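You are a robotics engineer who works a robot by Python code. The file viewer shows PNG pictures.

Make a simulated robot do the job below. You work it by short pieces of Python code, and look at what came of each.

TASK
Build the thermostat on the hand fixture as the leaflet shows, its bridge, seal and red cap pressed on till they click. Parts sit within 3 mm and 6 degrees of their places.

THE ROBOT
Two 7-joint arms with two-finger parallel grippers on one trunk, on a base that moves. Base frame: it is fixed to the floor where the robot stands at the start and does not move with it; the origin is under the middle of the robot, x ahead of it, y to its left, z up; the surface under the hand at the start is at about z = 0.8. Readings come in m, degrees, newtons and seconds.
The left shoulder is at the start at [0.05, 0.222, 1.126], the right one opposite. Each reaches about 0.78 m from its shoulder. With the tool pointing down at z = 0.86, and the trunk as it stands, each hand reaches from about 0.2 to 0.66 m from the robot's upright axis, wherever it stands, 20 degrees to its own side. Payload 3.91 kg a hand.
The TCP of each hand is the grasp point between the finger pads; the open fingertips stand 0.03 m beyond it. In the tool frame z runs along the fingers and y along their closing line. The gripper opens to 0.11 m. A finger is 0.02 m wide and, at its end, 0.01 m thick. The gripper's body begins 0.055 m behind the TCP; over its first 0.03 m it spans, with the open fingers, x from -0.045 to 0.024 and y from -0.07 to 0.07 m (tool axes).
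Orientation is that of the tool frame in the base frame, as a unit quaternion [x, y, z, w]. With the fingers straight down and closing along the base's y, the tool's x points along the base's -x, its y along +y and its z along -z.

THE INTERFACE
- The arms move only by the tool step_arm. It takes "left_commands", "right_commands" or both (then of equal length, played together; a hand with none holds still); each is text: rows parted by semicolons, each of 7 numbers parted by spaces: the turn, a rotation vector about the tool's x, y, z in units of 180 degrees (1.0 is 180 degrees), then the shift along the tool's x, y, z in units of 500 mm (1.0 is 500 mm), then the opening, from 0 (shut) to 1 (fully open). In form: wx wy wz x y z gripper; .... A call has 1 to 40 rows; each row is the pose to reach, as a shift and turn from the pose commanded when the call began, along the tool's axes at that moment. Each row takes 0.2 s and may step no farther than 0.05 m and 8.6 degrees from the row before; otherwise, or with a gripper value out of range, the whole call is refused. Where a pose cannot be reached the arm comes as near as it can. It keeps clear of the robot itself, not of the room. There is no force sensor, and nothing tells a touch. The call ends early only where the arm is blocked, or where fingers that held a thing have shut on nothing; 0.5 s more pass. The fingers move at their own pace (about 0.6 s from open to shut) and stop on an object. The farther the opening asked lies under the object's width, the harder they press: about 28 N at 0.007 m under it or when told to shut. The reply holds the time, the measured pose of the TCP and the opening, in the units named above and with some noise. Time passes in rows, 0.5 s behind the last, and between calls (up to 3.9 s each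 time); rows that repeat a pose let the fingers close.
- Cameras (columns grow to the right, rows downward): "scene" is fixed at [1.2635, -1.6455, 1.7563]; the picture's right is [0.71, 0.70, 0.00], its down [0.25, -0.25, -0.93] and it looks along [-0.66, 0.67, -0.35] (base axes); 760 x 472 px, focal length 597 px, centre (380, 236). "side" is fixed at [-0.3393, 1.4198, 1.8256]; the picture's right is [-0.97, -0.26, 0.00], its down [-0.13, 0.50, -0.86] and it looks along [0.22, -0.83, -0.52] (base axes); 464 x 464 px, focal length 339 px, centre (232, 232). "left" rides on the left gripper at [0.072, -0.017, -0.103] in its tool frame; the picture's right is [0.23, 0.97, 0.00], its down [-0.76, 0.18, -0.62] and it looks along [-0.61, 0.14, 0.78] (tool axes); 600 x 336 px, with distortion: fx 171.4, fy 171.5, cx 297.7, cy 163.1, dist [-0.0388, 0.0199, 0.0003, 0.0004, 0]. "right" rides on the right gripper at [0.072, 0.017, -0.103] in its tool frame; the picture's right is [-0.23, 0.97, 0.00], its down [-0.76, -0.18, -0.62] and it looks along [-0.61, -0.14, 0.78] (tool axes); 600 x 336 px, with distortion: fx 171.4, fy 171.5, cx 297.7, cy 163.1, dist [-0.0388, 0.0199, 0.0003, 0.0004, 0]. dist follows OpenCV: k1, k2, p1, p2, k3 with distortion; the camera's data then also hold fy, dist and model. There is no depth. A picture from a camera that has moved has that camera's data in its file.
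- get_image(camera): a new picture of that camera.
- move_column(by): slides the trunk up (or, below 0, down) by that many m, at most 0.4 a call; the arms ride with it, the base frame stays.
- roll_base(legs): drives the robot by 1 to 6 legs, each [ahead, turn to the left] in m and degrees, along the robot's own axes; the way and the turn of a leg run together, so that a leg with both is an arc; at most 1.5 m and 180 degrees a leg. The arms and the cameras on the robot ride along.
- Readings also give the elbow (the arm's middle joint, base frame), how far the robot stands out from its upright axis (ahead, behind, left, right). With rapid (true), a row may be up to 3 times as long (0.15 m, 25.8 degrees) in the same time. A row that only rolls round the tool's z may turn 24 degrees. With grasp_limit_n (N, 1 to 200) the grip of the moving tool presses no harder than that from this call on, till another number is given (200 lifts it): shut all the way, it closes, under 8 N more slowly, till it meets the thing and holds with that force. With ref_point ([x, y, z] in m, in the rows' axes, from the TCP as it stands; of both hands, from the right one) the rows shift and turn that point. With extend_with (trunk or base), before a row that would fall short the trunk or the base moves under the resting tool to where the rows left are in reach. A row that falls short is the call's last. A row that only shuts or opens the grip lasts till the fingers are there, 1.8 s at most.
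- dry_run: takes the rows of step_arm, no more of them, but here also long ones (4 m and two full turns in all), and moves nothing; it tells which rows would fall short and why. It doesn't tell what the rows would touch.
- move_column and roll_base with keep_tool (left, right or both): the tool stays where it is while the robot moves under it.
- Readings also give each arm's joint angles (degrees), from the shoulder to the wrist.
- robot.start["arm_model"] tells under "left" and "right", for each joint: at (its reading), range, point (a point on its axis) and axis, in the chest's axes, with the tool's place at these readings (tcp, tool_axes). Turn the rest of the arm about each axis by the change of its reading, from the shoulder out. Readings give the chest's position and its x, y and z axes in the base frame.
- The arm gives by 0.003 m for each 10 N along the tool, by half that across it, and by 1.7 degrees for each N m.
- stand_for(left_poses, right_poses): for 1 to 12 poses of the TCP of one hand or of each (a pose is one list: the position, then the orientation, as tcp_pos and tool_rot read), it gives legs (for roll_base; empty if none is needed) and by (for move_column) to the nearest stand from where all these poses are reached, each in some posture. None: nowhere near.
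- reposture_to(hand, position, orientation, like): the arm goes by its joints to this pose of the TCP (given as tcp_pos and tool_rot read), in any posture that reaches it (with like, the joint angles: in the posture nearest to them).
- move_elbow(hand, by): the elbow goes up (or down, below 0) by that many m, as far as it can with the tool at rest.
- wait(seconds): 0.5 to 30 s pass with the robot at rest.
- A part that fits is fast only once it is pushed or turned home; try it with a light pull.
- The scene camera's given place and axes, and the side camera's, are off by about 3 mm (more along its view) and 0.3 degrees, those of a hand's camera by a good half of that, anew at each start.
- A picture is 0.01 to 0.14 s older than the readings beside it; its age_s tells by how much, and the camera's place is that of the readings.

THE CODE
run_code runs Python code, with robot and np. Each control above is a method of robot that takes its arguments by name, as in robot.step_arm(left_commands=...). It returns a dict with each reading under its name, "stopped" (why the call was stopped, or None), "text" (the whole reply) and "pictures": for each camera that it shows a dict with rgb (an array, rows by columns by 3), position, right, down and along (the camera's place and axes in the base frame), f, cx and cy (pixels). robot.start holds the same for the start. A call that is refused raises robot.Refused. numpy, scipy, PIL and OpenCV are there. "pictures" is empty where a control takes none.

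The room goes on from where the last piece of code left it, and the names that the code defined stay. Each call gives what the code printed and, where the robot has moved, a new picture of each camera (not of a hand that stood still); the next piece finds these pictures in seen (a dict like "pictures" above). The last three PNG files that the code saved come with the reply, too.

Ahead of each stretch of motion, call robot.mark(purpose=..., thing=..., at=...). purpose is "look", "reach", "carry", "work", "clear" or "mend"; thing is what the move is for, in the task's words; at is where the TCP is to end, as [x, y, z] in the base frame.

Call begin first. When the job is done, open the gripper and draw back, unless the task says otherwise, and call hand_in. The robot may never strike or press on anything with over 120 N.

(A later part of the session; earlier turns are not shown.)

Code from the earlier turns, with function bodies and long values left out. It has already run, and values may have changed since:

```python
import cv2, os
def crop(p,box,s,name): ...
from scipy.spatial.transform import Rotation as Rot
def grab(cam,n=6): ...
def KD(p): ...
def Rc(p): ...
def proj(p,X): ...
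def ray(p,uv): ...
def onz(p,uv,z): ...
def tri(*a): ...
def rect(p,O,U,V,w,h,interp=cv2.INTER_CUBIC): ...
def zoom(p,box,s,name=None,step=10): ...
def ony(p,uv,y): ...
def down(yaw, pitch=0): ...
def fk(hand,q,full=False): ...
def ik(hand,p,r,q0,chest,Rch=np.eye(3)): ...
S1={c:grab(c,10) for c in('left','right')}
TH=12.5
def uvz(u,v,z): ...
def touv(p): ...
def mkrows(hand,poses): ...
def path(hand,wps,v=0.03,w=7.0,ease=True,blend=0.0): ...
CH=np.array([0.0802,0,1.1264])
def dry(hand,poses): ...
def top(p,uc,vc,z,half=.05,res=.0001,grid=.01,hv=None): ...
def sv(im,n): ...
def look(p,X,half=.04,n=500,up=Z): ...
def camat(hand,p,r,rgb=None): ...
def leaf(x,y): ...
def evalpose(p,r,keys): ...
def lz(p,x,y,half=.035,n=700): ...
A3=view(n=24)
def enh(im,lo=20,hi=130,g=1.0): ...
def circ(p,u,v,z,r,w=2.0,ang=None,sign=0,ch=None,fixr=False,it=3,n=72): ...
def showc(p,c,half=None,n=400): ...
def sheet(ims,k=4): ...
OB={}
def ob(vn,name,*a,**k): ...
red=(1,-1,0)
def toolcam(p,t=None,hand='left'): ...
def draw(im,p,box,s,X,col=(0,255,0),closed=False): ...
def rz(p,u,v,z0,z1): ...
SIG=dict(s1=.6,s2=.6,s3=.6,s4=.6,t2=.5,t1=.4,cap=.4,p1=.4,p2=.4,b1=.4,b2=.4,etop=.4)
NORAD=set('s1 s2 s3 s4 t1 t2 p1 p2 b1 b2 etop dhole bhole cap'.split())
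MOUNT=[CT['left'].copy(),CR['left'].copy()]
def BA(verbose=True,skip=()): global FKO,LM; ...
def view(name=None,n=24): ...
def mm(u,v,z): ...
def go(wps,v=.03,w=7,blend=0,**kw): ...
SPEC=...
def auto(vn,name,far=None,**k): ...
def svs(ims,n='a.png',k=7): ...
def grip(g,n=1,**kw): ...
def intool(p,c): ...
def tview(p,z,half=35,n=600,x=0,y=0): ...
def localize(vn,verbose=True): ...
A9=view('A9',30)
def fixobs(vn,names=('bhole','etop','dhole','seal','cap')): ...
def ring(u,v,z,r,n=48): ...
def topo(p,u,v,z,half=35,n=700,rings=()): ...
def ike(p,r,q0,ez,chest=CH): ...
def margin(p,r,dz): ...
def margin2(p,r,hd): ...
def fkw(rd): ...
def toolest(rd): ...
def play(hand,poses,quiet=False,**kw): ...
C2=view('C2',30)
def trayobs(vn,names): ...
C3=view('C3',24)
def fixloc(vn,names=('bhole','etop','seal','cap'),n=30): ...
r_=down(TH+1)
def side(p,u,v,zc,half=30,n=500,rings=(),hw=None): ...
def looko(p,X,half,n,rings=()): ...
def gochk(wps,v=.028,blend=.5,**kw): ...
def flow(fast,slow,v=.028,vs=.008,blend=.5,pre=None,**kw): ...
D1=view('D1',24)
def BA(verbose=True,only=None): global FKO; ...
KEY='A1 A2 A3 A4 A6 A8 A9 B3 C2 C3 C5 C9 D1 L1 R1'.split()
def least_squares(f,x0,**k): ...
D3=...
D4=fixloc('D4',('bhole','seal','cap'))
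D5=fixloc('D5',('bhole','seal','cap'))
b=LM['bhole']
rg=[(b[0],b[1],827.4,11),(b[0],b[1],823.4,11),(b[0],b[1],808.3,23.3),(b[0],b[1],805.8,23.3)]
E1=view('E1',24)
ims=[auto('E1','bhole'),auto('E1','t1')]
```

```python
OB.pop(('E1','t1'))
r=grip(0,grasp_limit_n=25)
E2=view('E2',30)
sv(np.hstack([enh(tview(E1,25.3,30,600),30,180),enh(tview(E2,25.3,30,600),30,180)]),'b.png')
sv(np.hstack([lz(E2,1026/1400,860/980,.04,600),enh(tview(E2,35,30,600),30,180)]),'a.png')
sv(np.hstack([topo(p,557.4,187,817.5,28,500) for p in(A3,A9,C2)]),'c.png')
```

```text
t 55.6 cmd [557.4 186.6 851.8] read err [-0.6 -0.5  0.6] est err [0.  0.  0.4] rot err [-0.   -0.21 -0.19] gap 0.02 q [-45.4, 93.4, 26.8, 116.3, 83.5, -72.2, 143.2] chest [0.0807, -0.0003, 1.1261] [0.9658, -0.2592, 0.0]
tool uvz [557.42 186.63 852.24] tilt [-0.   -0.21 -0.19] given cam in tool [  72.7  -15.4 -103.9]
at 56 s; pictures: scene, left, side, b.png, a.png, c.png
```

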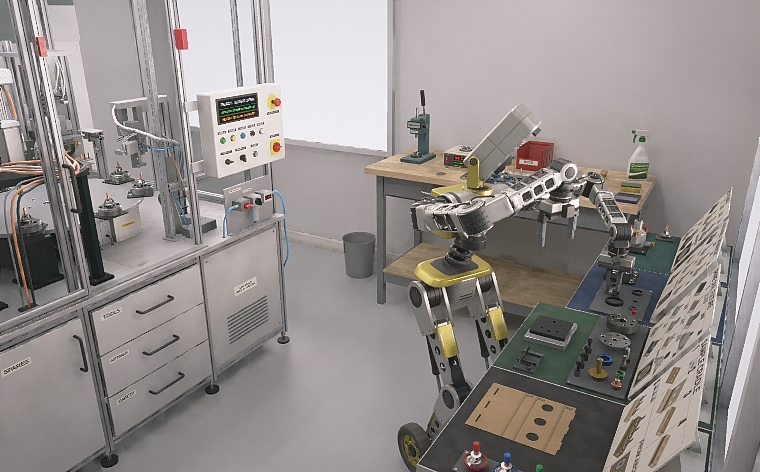

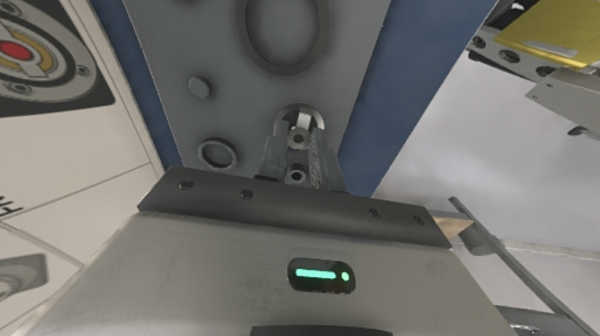

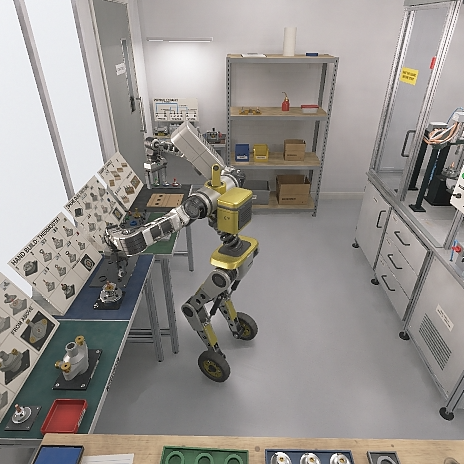

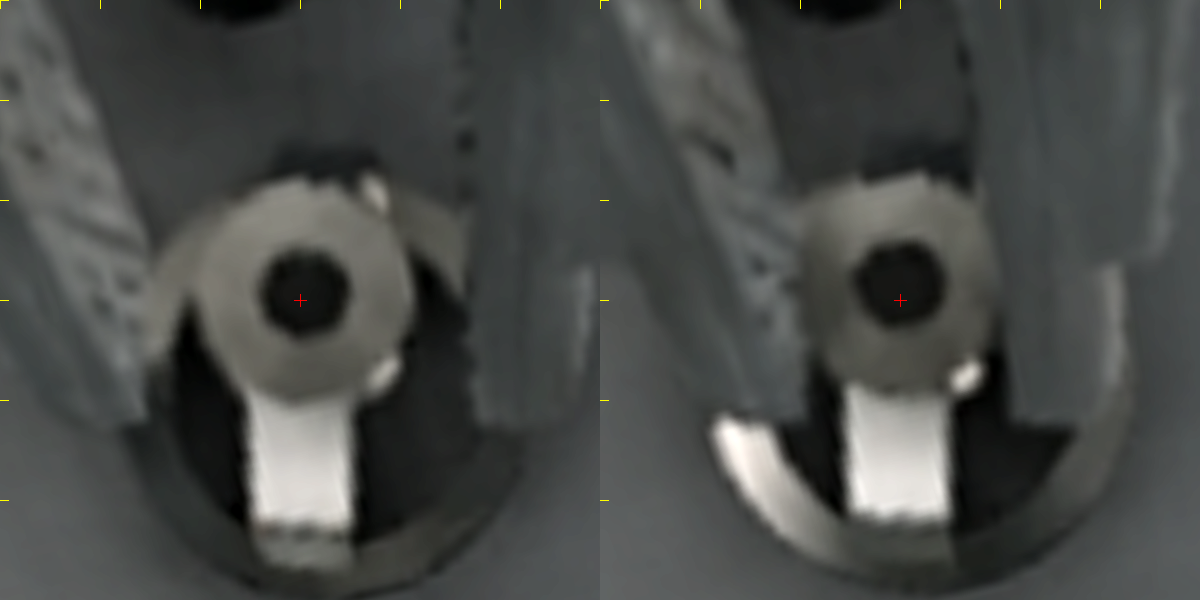

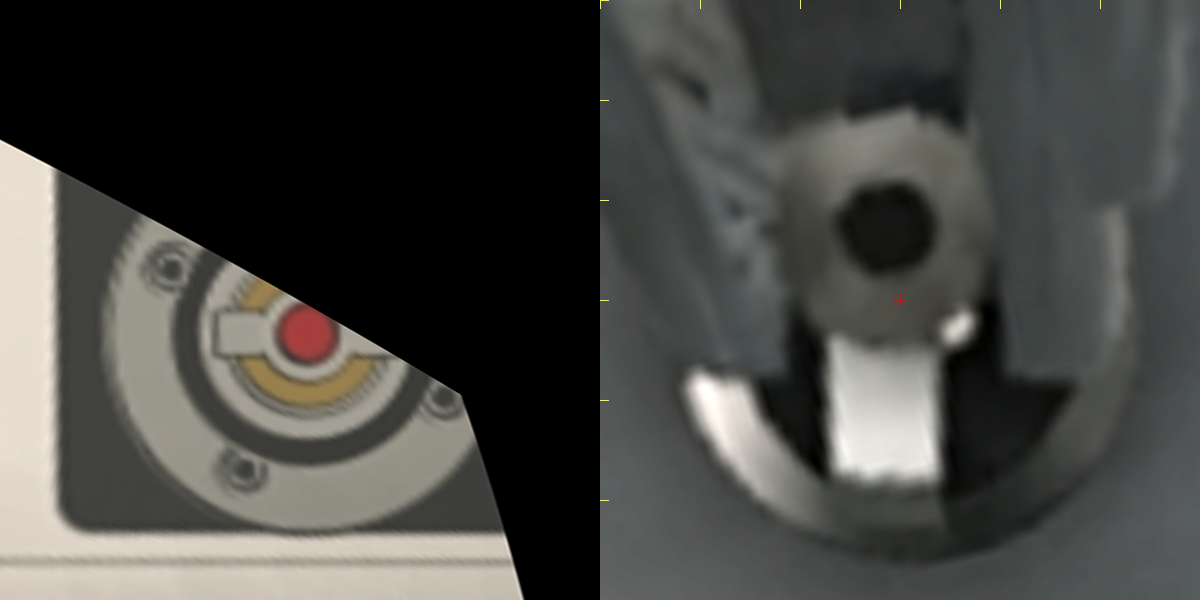

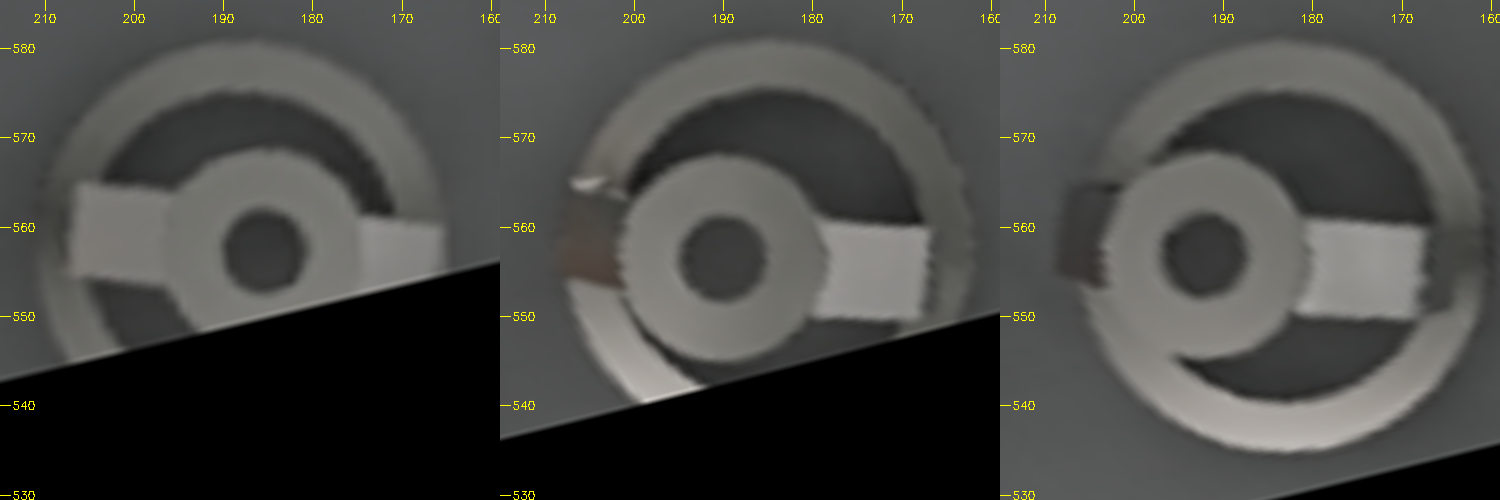

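```python
robot.mark(purpose='carry',thing='bridge',at=list(mm(543,364.3,919)))
r=flow([(556,205,915,88,0),(548,300,963,93,0),(543.4,364.3,963,94.6,0),(543.4,364.3,955,94.6,0)],[(543.4,364.3,940,94.6,0)],pre=[(557.4,186.6,862,86.5,0)],vs=.006,blend=.4)
E3=view('E3',30)
sv(np.hstack([enh(tview(E2,25.3,35,500),30,180),tview(E3,25.3,35,500),topo(E3,541.85,366.1,837,60,500,[(541.85,366.1,837,45.1),(542.4,365.8,875.3,27.2)])]),'b.png')
```

```text
t 59.1 cmd [543.4 364.3 940. ] read err [ 0.9 -0.6 -1.6] est err [ 1.2 -1.1 -1.4] rot err [-0.27  0.17  0.11] gap 0.0199 q [-45.4, 62.8, 64.5, 106.9, 76.0, -109.9, 114.0] chest [0.0807, -0.0003, 1.1265] [0.9658, -0.2592, 0.0]
tool uvz [544.62 363.23 938.63] tilt [-0.27  0.17  0.11] given cam in tool [  73.3  -14.9 -103.6]
at 59 s; pictures: scene, left, side, b.png
```

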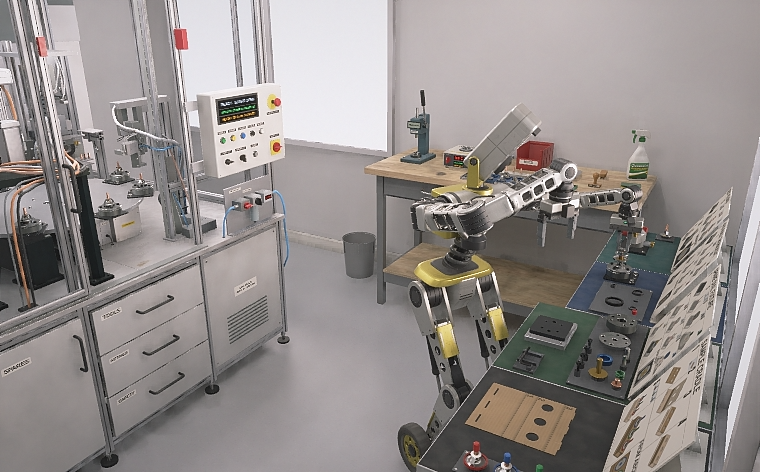

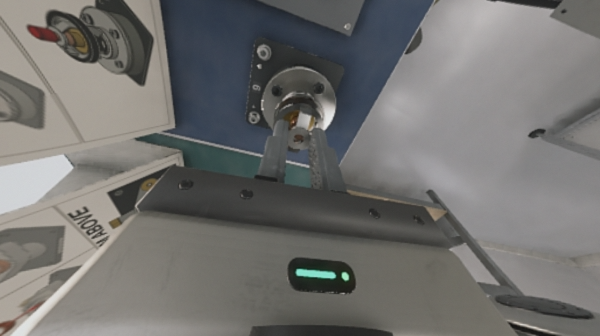

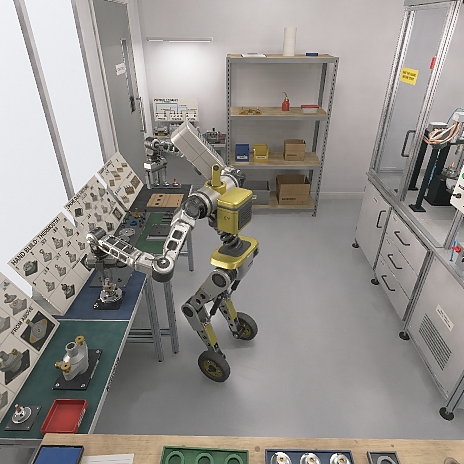

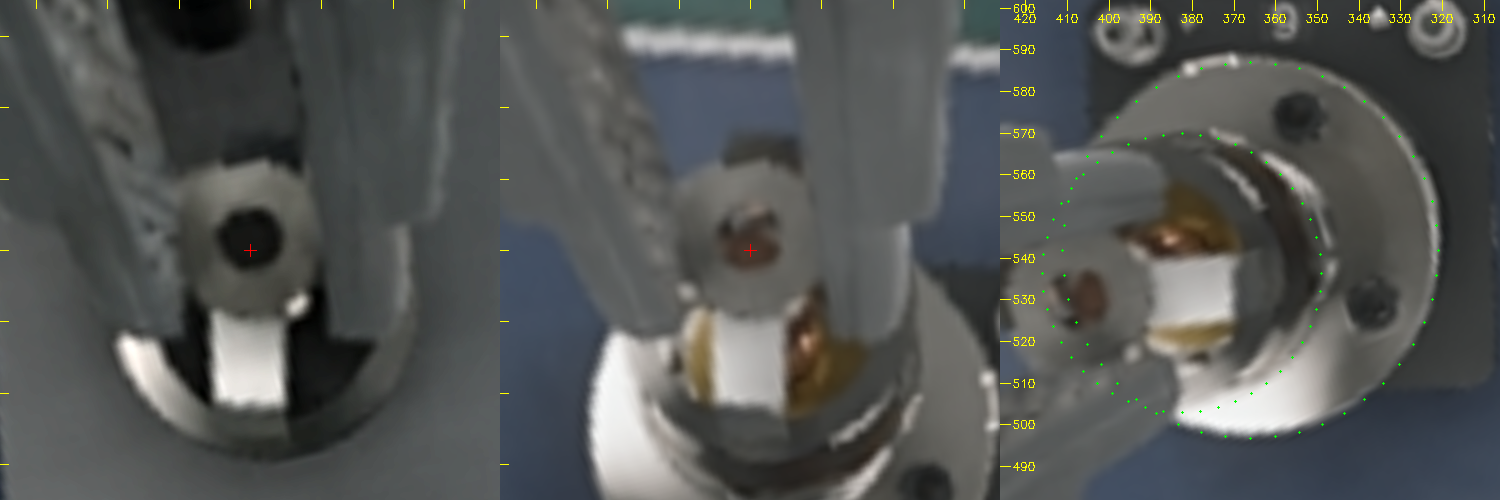

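```python
def fixobs90(vn): return [auto(vn,'fixtop',ang=[(170,385)]),auto(vn,'s1'),auto(vn,'s3'),auto(vn,'b1'),auto(vn,'b2'),auto(vn,'p2')]
ims=fixobs90('E3')
LM['t3']=np.array([517,273,806,3]);SPEC['t3']=dict(sign=-1,w=1.5);NORAD.add('t3');SIG['t3']=.35
ims+=[auto(v,'t3') for v in('E3','A1','A4','C2','D1')]
svs(ims,k=6)
KEY+=['E3','E1','D3','D5']
BA('fixtop fl2 dh2 pin b1 b2 t3'.split(),only=KEY)
print(touv(E3['tool'][0])*1000,np.degrees(touv((E3['tool'][1]*E3['cmd'][1].inv()).as_rotvec())))
def tviewo(p,z,half,n,wr=(),tr=()):
    im=tview(p,z,half,n);s=2*half/n;c=MOUNT[0]*1000
    a=np.linspace(0,2*np.pi,37)
    for X,col in [(p['tool'][1].inv().apply(ring(*g,n=36)-p['tool'][0])*1000,(0,255,0)) for g in wr]+[(np.c_[g[0]+g[3]*np.cos(a),g[1]+g[3]*np.sin(a),a*0+g[2]],(255,0,255)) for g in tr]:
        Y=c+(X-c)*((z-c[2])/(X[:,2]-c[2]))[:,None]
        for y in Y: cv2.circle(im,(int(round(n/2-y[1]/s)),int(round(n/2+y[0]/s))),1,col,-1)
    return im
E3['rgb']=grab('left',60)['rgb']
sv(np.hstack([enh(tview(E3,25.3,12,500),40,160),tviewo(E3,25.3,12,500,[(*LM['pin'][:2],907,3.7)],[(-1.6,0,25.3,4.5)]),tviewo(E3,25.3,35,500,[(542.4,365.8,875.3,27.2),(543.2,366,889,8)],[(-1.6,0,44,24),(-1.6,0,44,18.3)])]),'b.png')
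```

```text
cost 79.5 808 mount [ 0.67 -0.51 -0.78 -0.01 -0.24 -0.1 ] fk [-0.38  0.47 -0.43  0.32  0.09 -0.14] [ 0.74 -0.72 -0.07  0.   -0.05 -0.05]
fixtop [542.04 366.3  836.86  45.14] {'A1': [0.1, 0.0], 'A3': [-0.1, -0.0], 'A4': [-0.3, -0.2], 'A6': [0.1, -0.0], 'A8': [0.0, 0.2], 'B3': [-0.1, 0.1], 'C5': [-0.0, 0.1], 'C9': [-0.1, 0.6], 'D1': [0.2, -0.1], 'D3': [0.2, -0.1], 'D5': [-0.0, 0.3], 'E3': [0.2, 0.2]}
fl2 [542.6  365.97 875.24  27.4 ] {'A8': [0.0, -0.1], 'D1': [-0.0, 0.1]}
dh2 [543.04 365.98 880.93   5.63] {'C9': [0.1, -0.3], 'D1': [-0.1, 0.2]}
pin [543.83 366.1  907.     3.59] {'D5': [0.0, 0.0]}
b1 [596.02 409.67 813.43   2.96] {'A1': [0.2, -0.2], 'A3': [-0.2, 0.1], 'A4': [0.3, 0.2], 'A9': [-0.1, 0.2], 'E3': [0.2, -0.1]}
b2 [598.18 325.53 813.72   3.  ] {'A1': [0.1, 0.1], 'A3': [0.1, 0.0], 'A4': [0.3, 0.1], 'A9': [-0.2, 0.2], 'B3': [0.1, -0.1], 'C2': [-0.3, 0.0], 'C3': [0.2, 0.1], 'C5': [0.1, -0.1], 'C9': [0.1, -0.0], 'D1': [-0.0, -0.2], 'D3': [0.1, 0.3], 'D5': [-0.9, -0.4], 'E3': [0.1, -0.1]}
t3 [516.36 273.52 806.38   3.05] {'A1': [-0.2, -0.2], 'A4': [0.1, 0.1], 'C2': [-0.1, 0.0], 'D1': [0.1, 0.0], 'E3': [-0.0, 0.0]}
[543.8957 363.0788 938.5754] [-0.282   0.1574  0.0706]
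at 59 s; pictures: a.png, b.png
```

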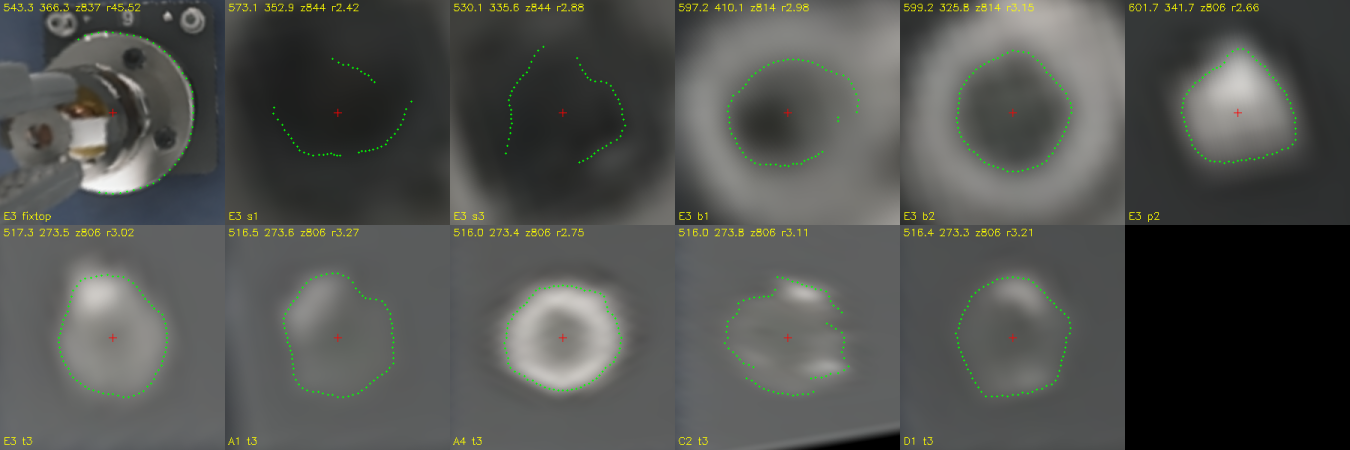

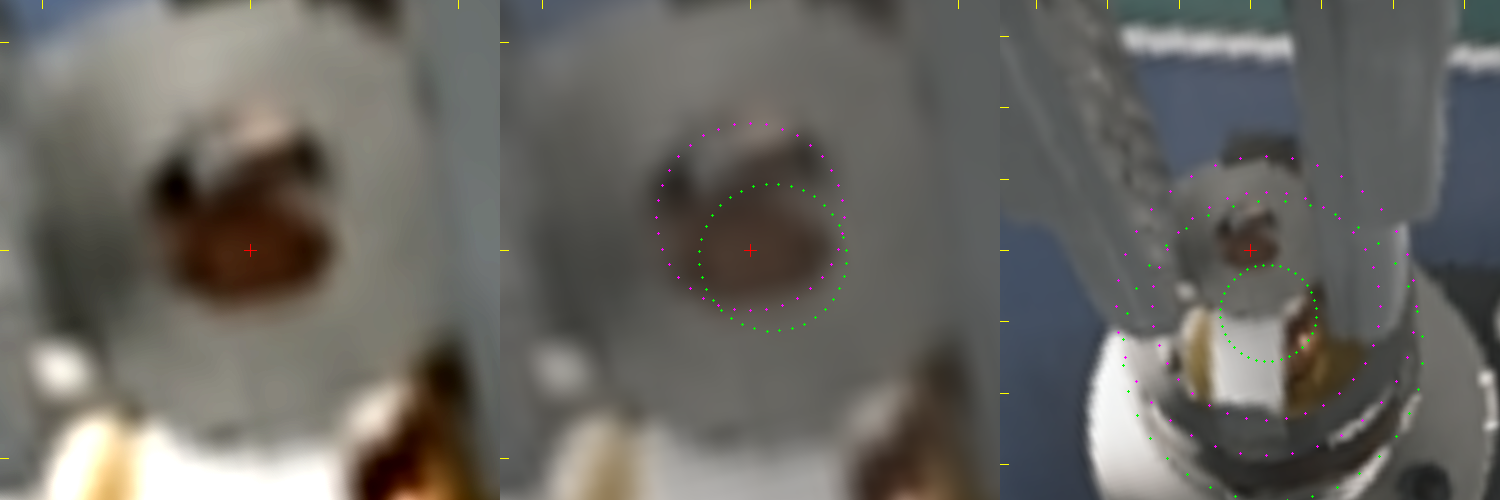

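```python
def fixloc90(vn,n=30):
    p=view(vn,n);fixobs90(vn);auto(vn,'t3');localize(vn);return p
rB=down(TH+94.6)
r=play('left',[(mm(543.2,365.1,z),rB,0) for z in(939,938.2,938)])
E4=fixloc90('E4',50)
def held(p,x): return (touv(p['tool'][0]+p['tool'][1].apply(np.array(x)/1000))*1000).round(2)
print(held(E4,(-1.6,0,28)))
sv(np.hstack([enh(tview(E4,25.3,12,500),40,160),tviewo(E4,25.3,12,500,[(*LM['pin'][:2],907,3.7)],[(-1.6,0,25.3,4.5)])]),'b.png')
```

```text
t 60.1 cmd [543.2 365.1 938. ] read err [0.4 0.4 0.7] est err [ 0.2 -0.1  0.7] rot err [-0.22  0.09  0.09] gap 0.0199 q [-45.5, 62.5, 64.8, 106.9, 75.8, -110.0, 113.6] chest [0.0807, -0.0003, 1.1265] [0.9658, -0.2592, 0.0]
tool uvz [543.36 365.   938.68] tilt [-0.22  0.09  0.09] given cam in tool [  73.1  -16.2 -103.5]
E4 tool [542.71 364.54 938.54] -cmd [-0.49 -0.56  0.54] tilt [-0.24  0.12  0.08] {'fixtop': [0.0, 0.1], 's1': [0.2, -0.1], 's3': [-0.2, -0.1], 'b1': [0.4, 0.1], 'b2': [-0.1, -0.0], 'p2': [0.1, -0.8], 't3': [-0.0, 0.1]}
[542.52 366.01 910.54]
at 60 s; pictures: scene, side, b.png
```

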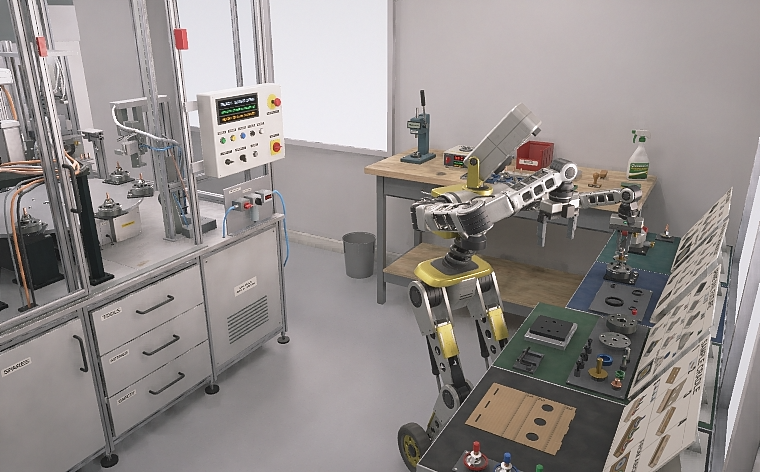

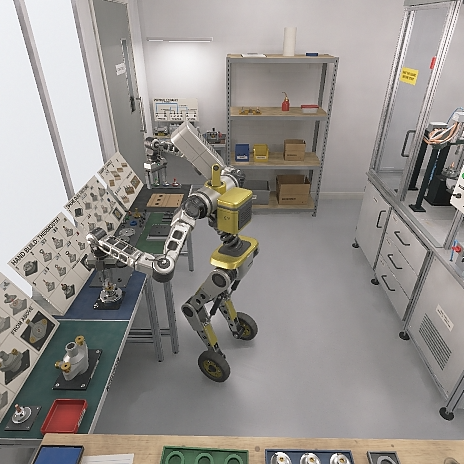

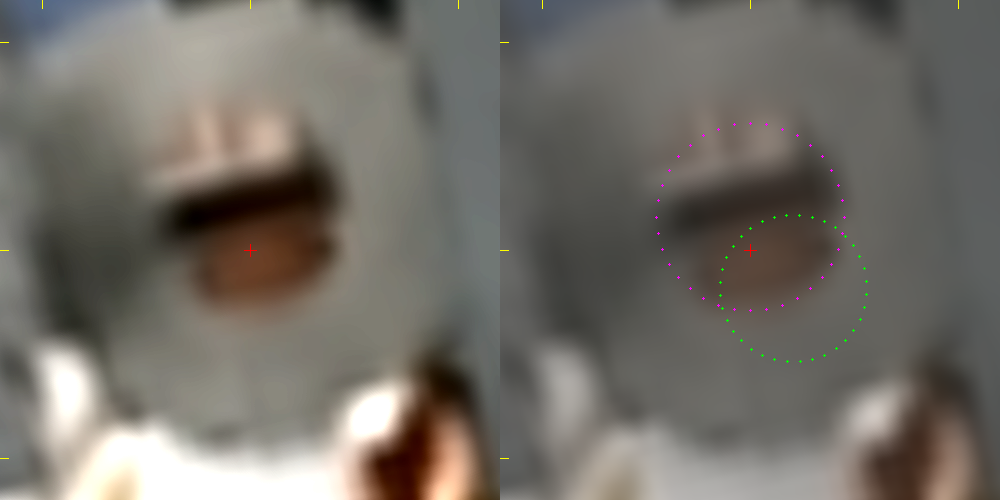

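```python
r=play('left',[(mm(u,365.0,z),rB,0) for u,z in((543.7,937),(543.7,935.5),(543.7,934),(543.6,932),(543.3,929),(543.1,926),(543.0,924.3),(543.0,923.8))])
E5=fixloc90('E5',50)
print(held(E5,(-1.6,0,28)),held(E5,(-1.6,0,46.9)))
sv(np.hstack([tview(E4,25.3,35,500),tview(E5,25.3,35,500),tviewo(E5,44,35,500,[(542.6,366,875.3,27.2)],[(-1.6,0,44,24),(-1.6,0,44,18.3)])]),'b.png')
```

```text
t 62.0 cmd [543.  365.  923.8] read err [ 0.3  1.3 -1.4] est err [ 0.2  0.9 -1.4] rot err [-0.27  0.2   0.05] gap 0.0199 q [-45.7, 61.5, 62.5, 106.6, 74.6, -107.6, 112.9] chest [0.0807, -0.0003, 1.1265] [0.9658, -0.2592, 0.0]
tool uvz [543.23 365.94 922.45] tilt [-0.27  0.2   0.05] given cam in tool [  73.2  -15.7 -104.9]
E5 tool [543.33 365.95 922.71] -cmd [ 0.33  0.95 -1.09] tilt [-0.27  0.19  0.07] {'fixtop': [0.0, 0.1], 's1': [0.5, 0.3], 's3': [-0.0, -0.2], 'b1': [-0.0, 0.0], 'b2': [-0.1, 0.0], 'p2': [0.1, -0.2], 't3': [-0.1, -0.1]}
[543.11 367.42 894.7 ] [543.05 367.33 875.81]
at 62 s; pictures: scene, left, side, b.png
```

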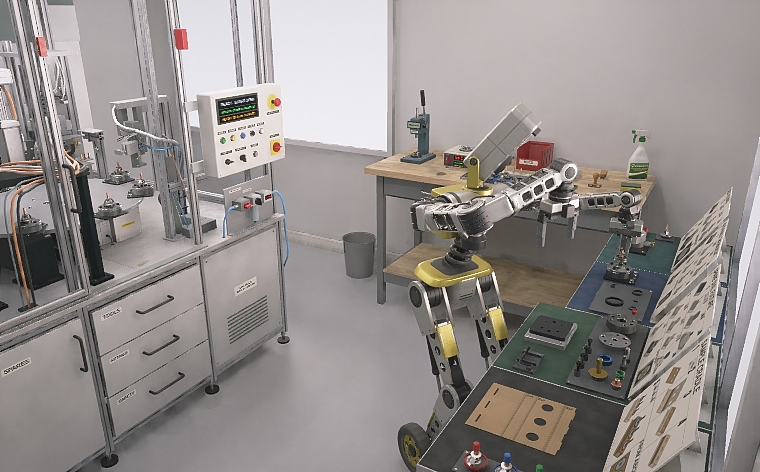

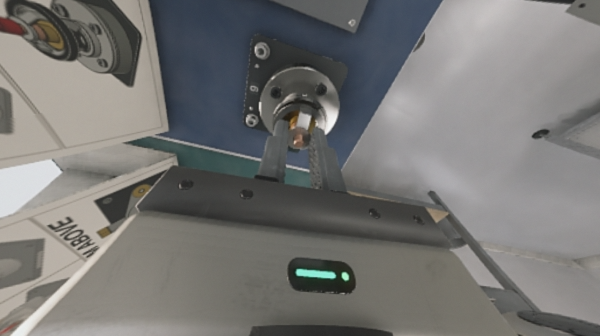

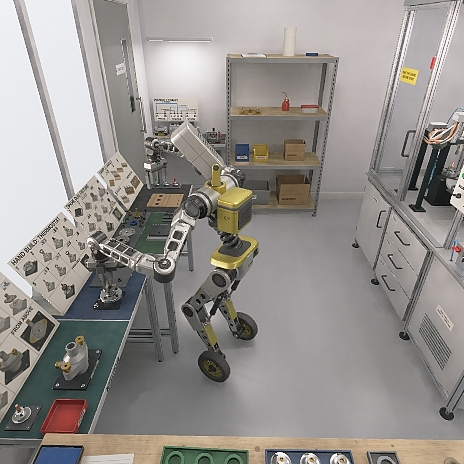

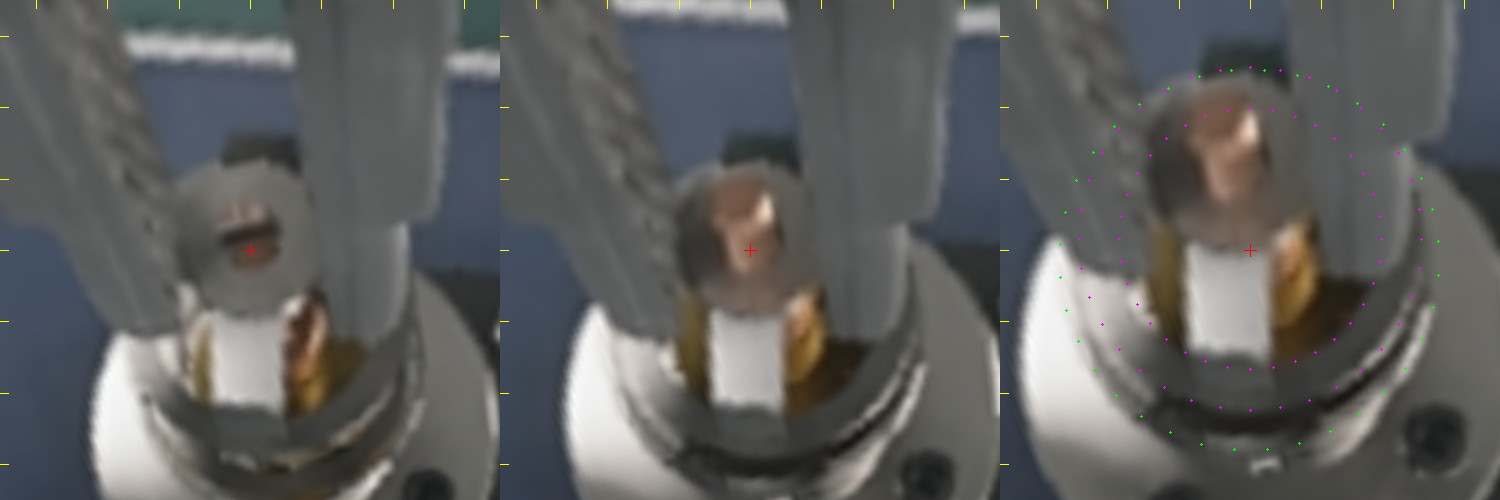

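```python
r=play('left',[(mm(u,v,z),rB,0) for u,v,z in((542.5,364.0,923.8),(542.4,363.9,923),(542.4,363.9,921.5),(542.4,363.9,920),(542.4,363.9,918.5))])
E6=fixloc90('E6',40)
print(held(E6,(-1.6,0,28)),held(E6,(-1.6,0,46.9)))
sv(np.hstack([tview(E5,25.3,35,500),tview(E6,25.3,35,500),tviewo(E6,44,35,500,[(542.6,366,875.3,27.2)],[(-1.6,0,44,24),(-1.6,0,44,18.3)])]),'b.png')
```

```text
t 63.3 cmd [542.4 363.9 918.5] read err [-1.5  0.2  0.4] est err [-0.8  0.3  0.3] rot err [-0.31  0.01  0.04] gap 0.0199 q [-45.7, 61.0, 62.0, 107.1, 74.3, -107.1, 113.1] chest [0.0805, -0.0006, 1.1265] [0.9658, -0.2592, 0.0002]
tool uvz [541.56 364.2  918.8 ] tilt [-0.31  0.01  0.04] given cam in tool [  73.6  -17.1 -104.8]
E6 tool [541.7  364.27 919.3 ] -cmd [-0.7   0.37  0.8 ] tilt [-0.31  0.    0.04] {'fixtop': [-0.0, 0.3], 's1': [-0.1, -0.4], 's3': [0.4, 0.3], 'b1': [0.3, 0.0], 'b2': [-0.1, -0.2], 'p2': [-0.1, -0.2], 't3': [-0.1, -0.1]}
[541.57 365.71 891.3 ] [541.57 365.61 872.4 ]
at 63 s; pictures: scene, left, side, b.png
```

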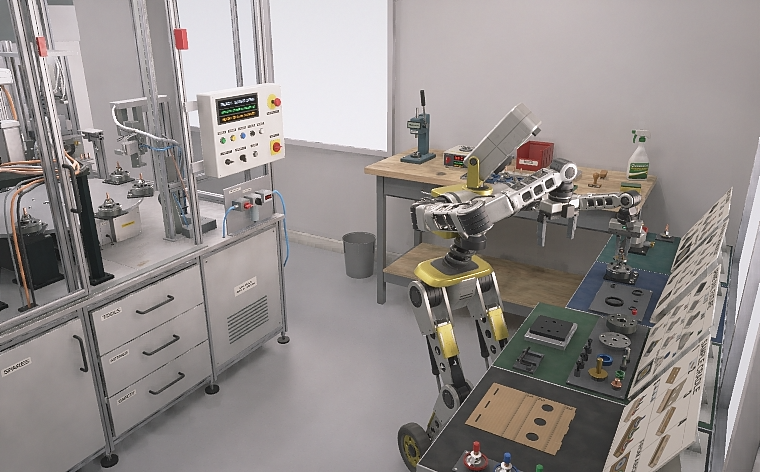

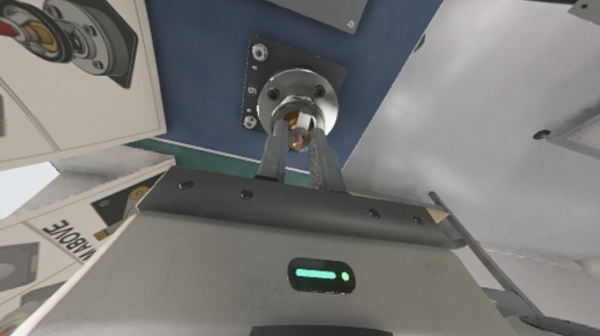

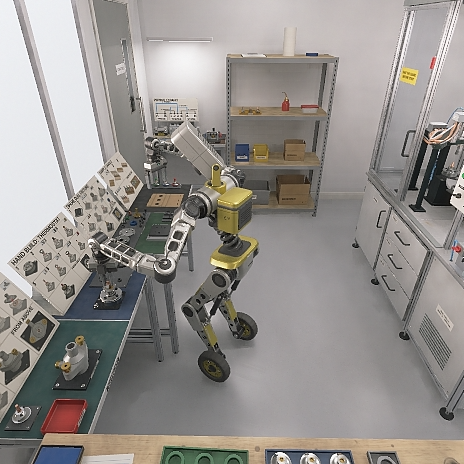

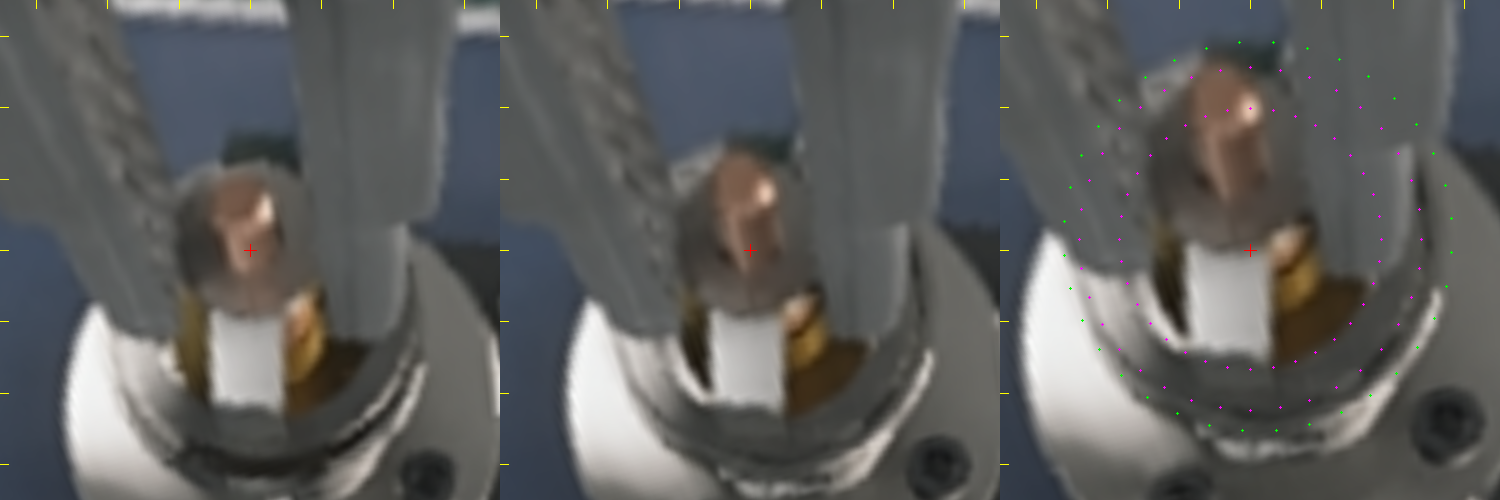

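```python
robot.mark(purpose='work',thing='bridge',at=list(mm(542.4,364,917)))
r=play('left',[(mm(542.7,364.0,z),rB,0) for z in(916.5,914,911.5,909.5,909.5)])
E7=fixloc90('E7',40)
print(held(E7,(-1.6,0,28)),held(E7,(-1.6,0,46.9)))
sv(np.hstack([tview(E6,25.3,35,500),tview(E7,25.3,35,500),tviewo(E7,44,35,500,[(542.6,366,875.3,27.2)],[(-1.6,0,44,24),(-1.6,0,44,18.3)])]),'b.png')
```

```text
t 64.3 cmd [542.7 364.  909.5] read err [ 0.1 -1.1  6.8] est err [ 0.7 -0.7  7.1] rot err [ 0.1  -0.19 -0.1 ] gap 0.0201 q [-45.6, 61.1, 61.4, 107.2, 73.8, -106.5, 113.1] chest [0.0794, -0.0015, 1.1254] [0.9658, -0.2591, 0.0009]
tool uvz [543.36 363.3  916.56] tilt [ 0.1  -0.19 -0.1 ] given cam in tool [  71.9  -13.8 -104.2]
E7 tool [542.29 363.43 917.16] -cmd [-0.41 -0.57  7.66] tilt [ 0.09 -0.19 -0.08] {'fixtop': [0.1, 0.2], 's1': [1.3, -0.0], 's3': [-0.4, 0.4], 'b1': [0.2, 0.1], 'b2': [0.0, -0.3], 'p2': [-0.3, -0.0], 't3': [-0.1, -0.1]}
[542.25 365.06 889.16] [542.32 365.09 870.26]
at 64 s; pictures: scene, side, b.png
```

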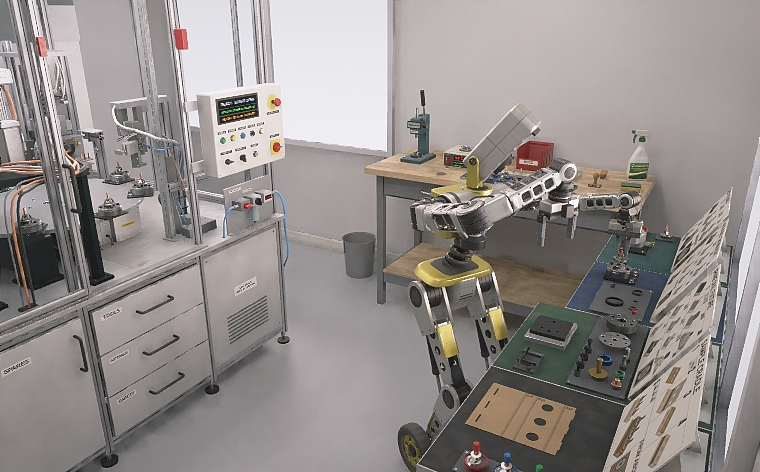

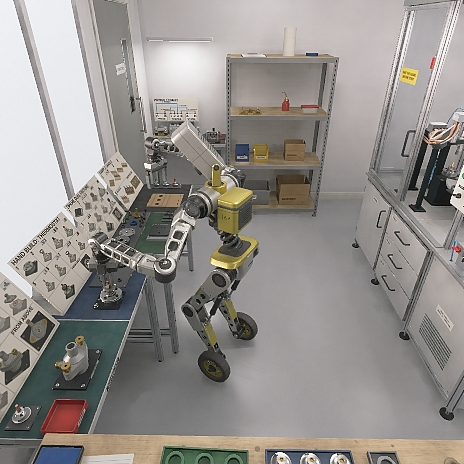

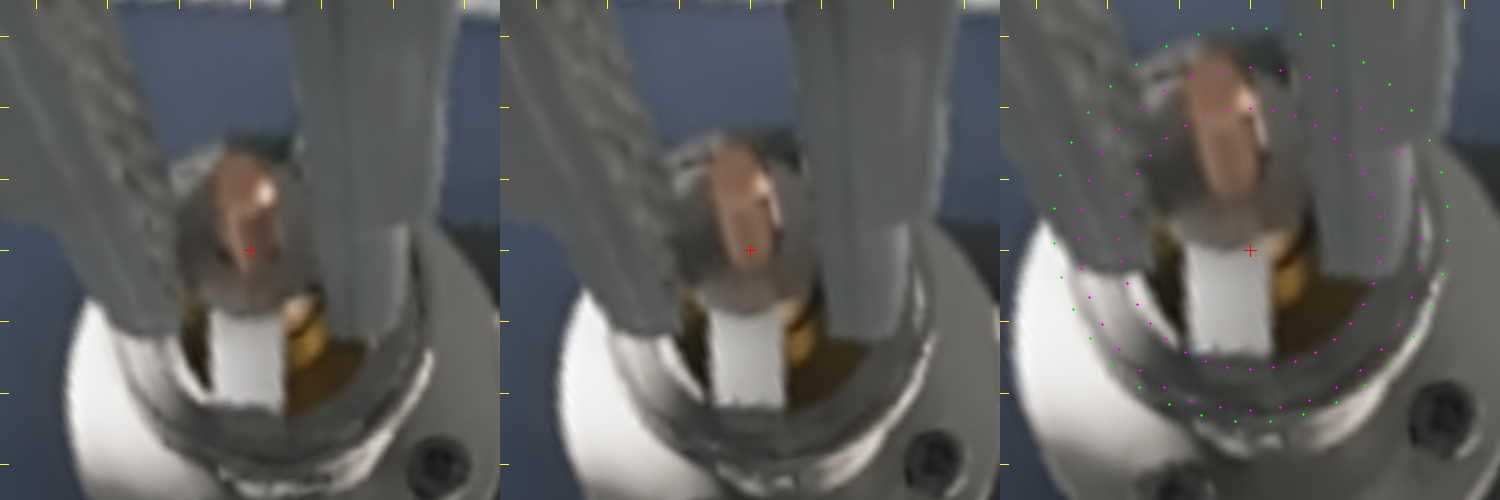

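```python
r=play('left',[(mm(542.6,364.2,z),rB,0) for z in(915,919.5,921.5)])
E8=fixloc90('E8',40)
print(held(E8,(-1.6,0,28)),held(E8,(-1.6,0,46.9)))
sv(np.hstack([tview(E5,40,38,500),tview(E7,40,38,500),tview(E8,40,38,500)]),'b.png')
```

```text
t 65.2 cmd [542.6 364.2 921.5] read err [ 0.8  0.1 -1.7] est err [ 0.4 -1.1 -1.5] rot err [-0.02  0.14 -0.01] gap 0.0199 q [-45.3, 61.3, 61.7, 107.3, 74.2, -107.4, 113.5] chest [0.0792, 0.001, 1.1256] [0.9658, -0.2592, 0.0]
tool uvz [542.98 363.12 919.98] tilt [-0.02  0.14 -0.01] given cam in tool [  72.9  -16.1 -103.3]
E8 tool [542.66 363.08 919.86] -cmd [ 0.06 -1.12 -1.64] tilt [-0.02  0.14  0.03] {'fixtop': [0.0, 0.1], 's1': [0.3, -0.0], 's3': [-0.4, -0.1], 'b1': [0.1, -0.1], 'b2': [-0.0, -0.2], 'p2': [0.2, 0.2], 't3': [-0.2, -0.2]}
[542.46 364.67 891.86] [542.42 364.67 872.96]
at 65 s; pictures: scene, side, b.png
```

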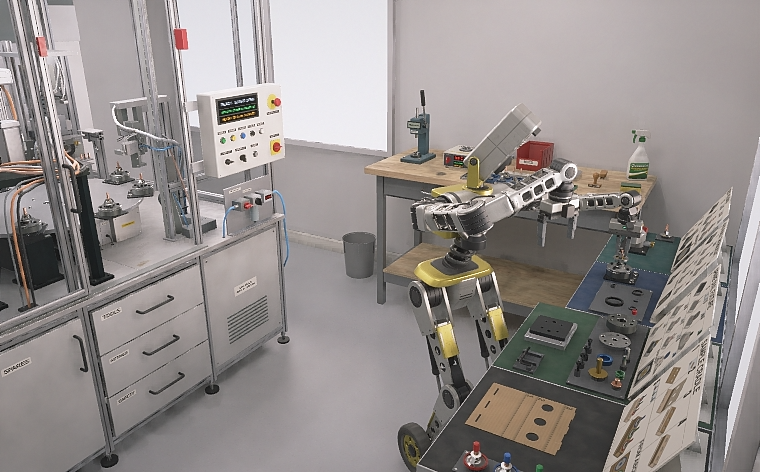

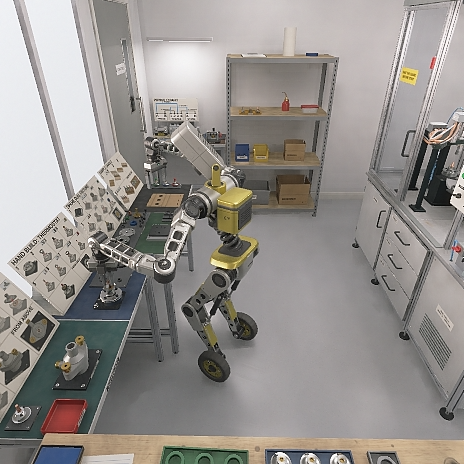

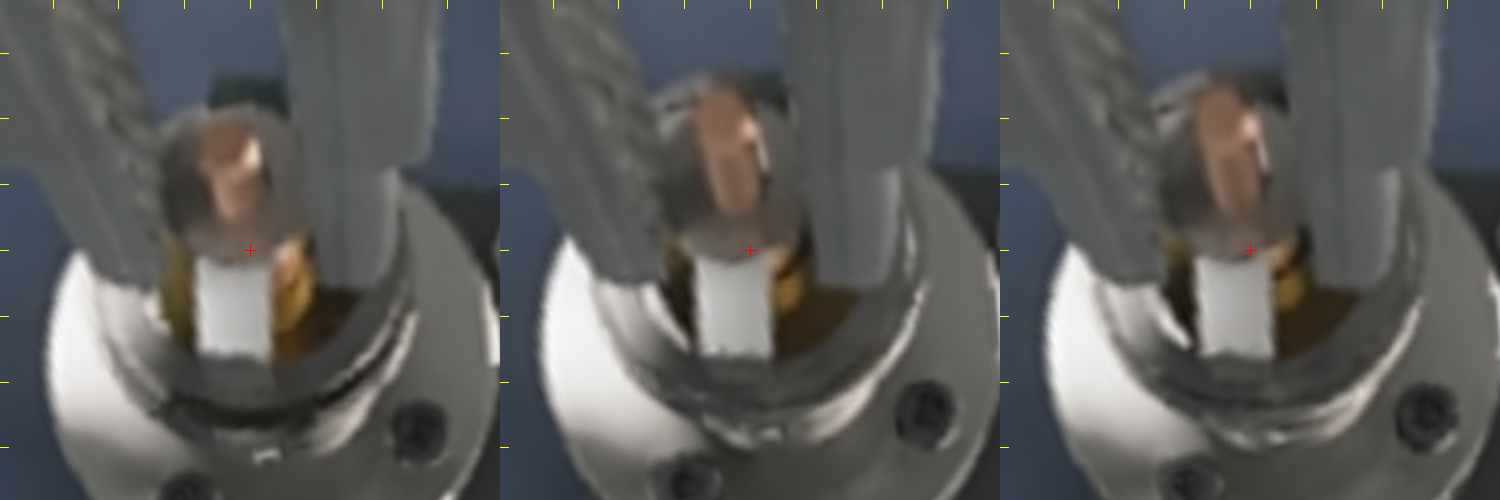

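```python
def toolest(rd):
    fp,fr=fk('left',rd['left_joint angles']);Rz=Rot.from_euler('z',.05,degrees=True)*Rot.from_matrix(np.array(rd['chest axes']).T)
    fp=Rz.apply(fp);fr=Rz*fr
    tp=fp+CH+np.array(rd['chest position'])-[.0807,-.0003,1.1264]+(FKO[:3]+fr.apply(FKO[3:]))/1000
    mr=Rot.from_quat(rd['left_tool_rot'])
    return .65*tp+.35*np.array(rd['left_tcp_pos']),Rot.from_rotvec(.4*(mr*fr.inv()).as_rotvec())*fr
r=play('left',[(mm(542.5,364.6,z),rB,0) for z in(918.5,916)])
E9=fixloc90('E9',20)
robot.mark(purpose='clear',thing='bridge',at=list(mm(542.5,364.6,948)))
r=grip(.33)
F1=fixloc90('F1',40)
s_=LM['seal'];print(s_)
rg=[(s_[0],s_[1],815,30),(s_[0],s_[1],815,24.5),(s_[0],s_[1],805.8,30)]
sv(np.vstack([np.hstack([enh(looko(p,mm(s_[0],s_[1],811),.036,500,rg if i!=1 else []),20,110) for i,p in enumerate((D5,D5,C3))]),np.hstack([enh(looko(p,mm(s_[0],s_[1],811),.036,500),20,110) for p in(D1,E1)]+[topo(F1,542.3,366,882,35,500,[(542.3,366,875.3,27.2),(542.3,366,892.3,11)])])]),'a.png')
sv(np.hstack([lz(E4,365/1400,790/980,.03,700),lz(S1['right'],735/1200,440/840,.025,700)]),'b.png')
```

```text
t 65.8 cmd [542.5 364.6 916. ] read err [ 0.3 -0.4  1.1] est err [-0.5  0.   0.7] rot err [-0.2   0.26  0.02] gap 0.0199 q [-45.3, 61.2, 61.2, 106.8, 74.1, -106.9, 113.1] chest [0.0787, 0.0005, 1.1259] [0.9658, -0.2592, 0.0004]
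tool uvz [541.98 364.63 916.68] tilt [-0.2   0.26  0.02] given cam in tool [  73.8  -16.3 -104.9]
E9 tool [542.86 363.65 917.28] -cmd [ 0.36 -0.95  1.28] tilt [-0.23  0.22  0.04] {'fixtop': [-0.0, 0.0], 's1': [1.3, 0.3], 's3': [-0.3, 0.2], 'b1': [-0.0, 0.2], 'b2': [-0.2, -0.2], 'p2': [-0.2, -0.2], 't3': [0.0, -0.2]}
t 66.4 cmd [542.5 364.6 916. ] read err [ 1.1 -0.8 -0.6] est err [ 0.5  0.3 -1.1] rot err [-0.22  0.24  0.01] gap 0.0359 q [-45.3, 61.2, 61.0, 106.6, 74.0, -106.6, 113.0] chest [0.0791, 0.0008, 1.1257] [0.9658, -0.2593, 0.0001]
tool uvz [542.97 364.88 914.93] tilt [-0.22  0.24  0.01] given cam in tool [  74.   -17.4 -105.1]
F1 tool [543.63 364.49 914.61] -cmd [ 1.13 -0.11 -1.39] tilt [-0.23  0.24  0.06] {'fixtop': [-0.2, -0.0], 's1': [-0.1, -0.2], 's3': [-0.1, 0.1], 'b1': [-0.1, 0.0], 'b2': [0.3, 0.1], 'p2': [0.7, 0.4], 't3': [-0.1, -0.7]}
[580.472  113.1522 814.847   30.0235]
at 66 s; pictures: scene, left, side, a.png, b.png
```

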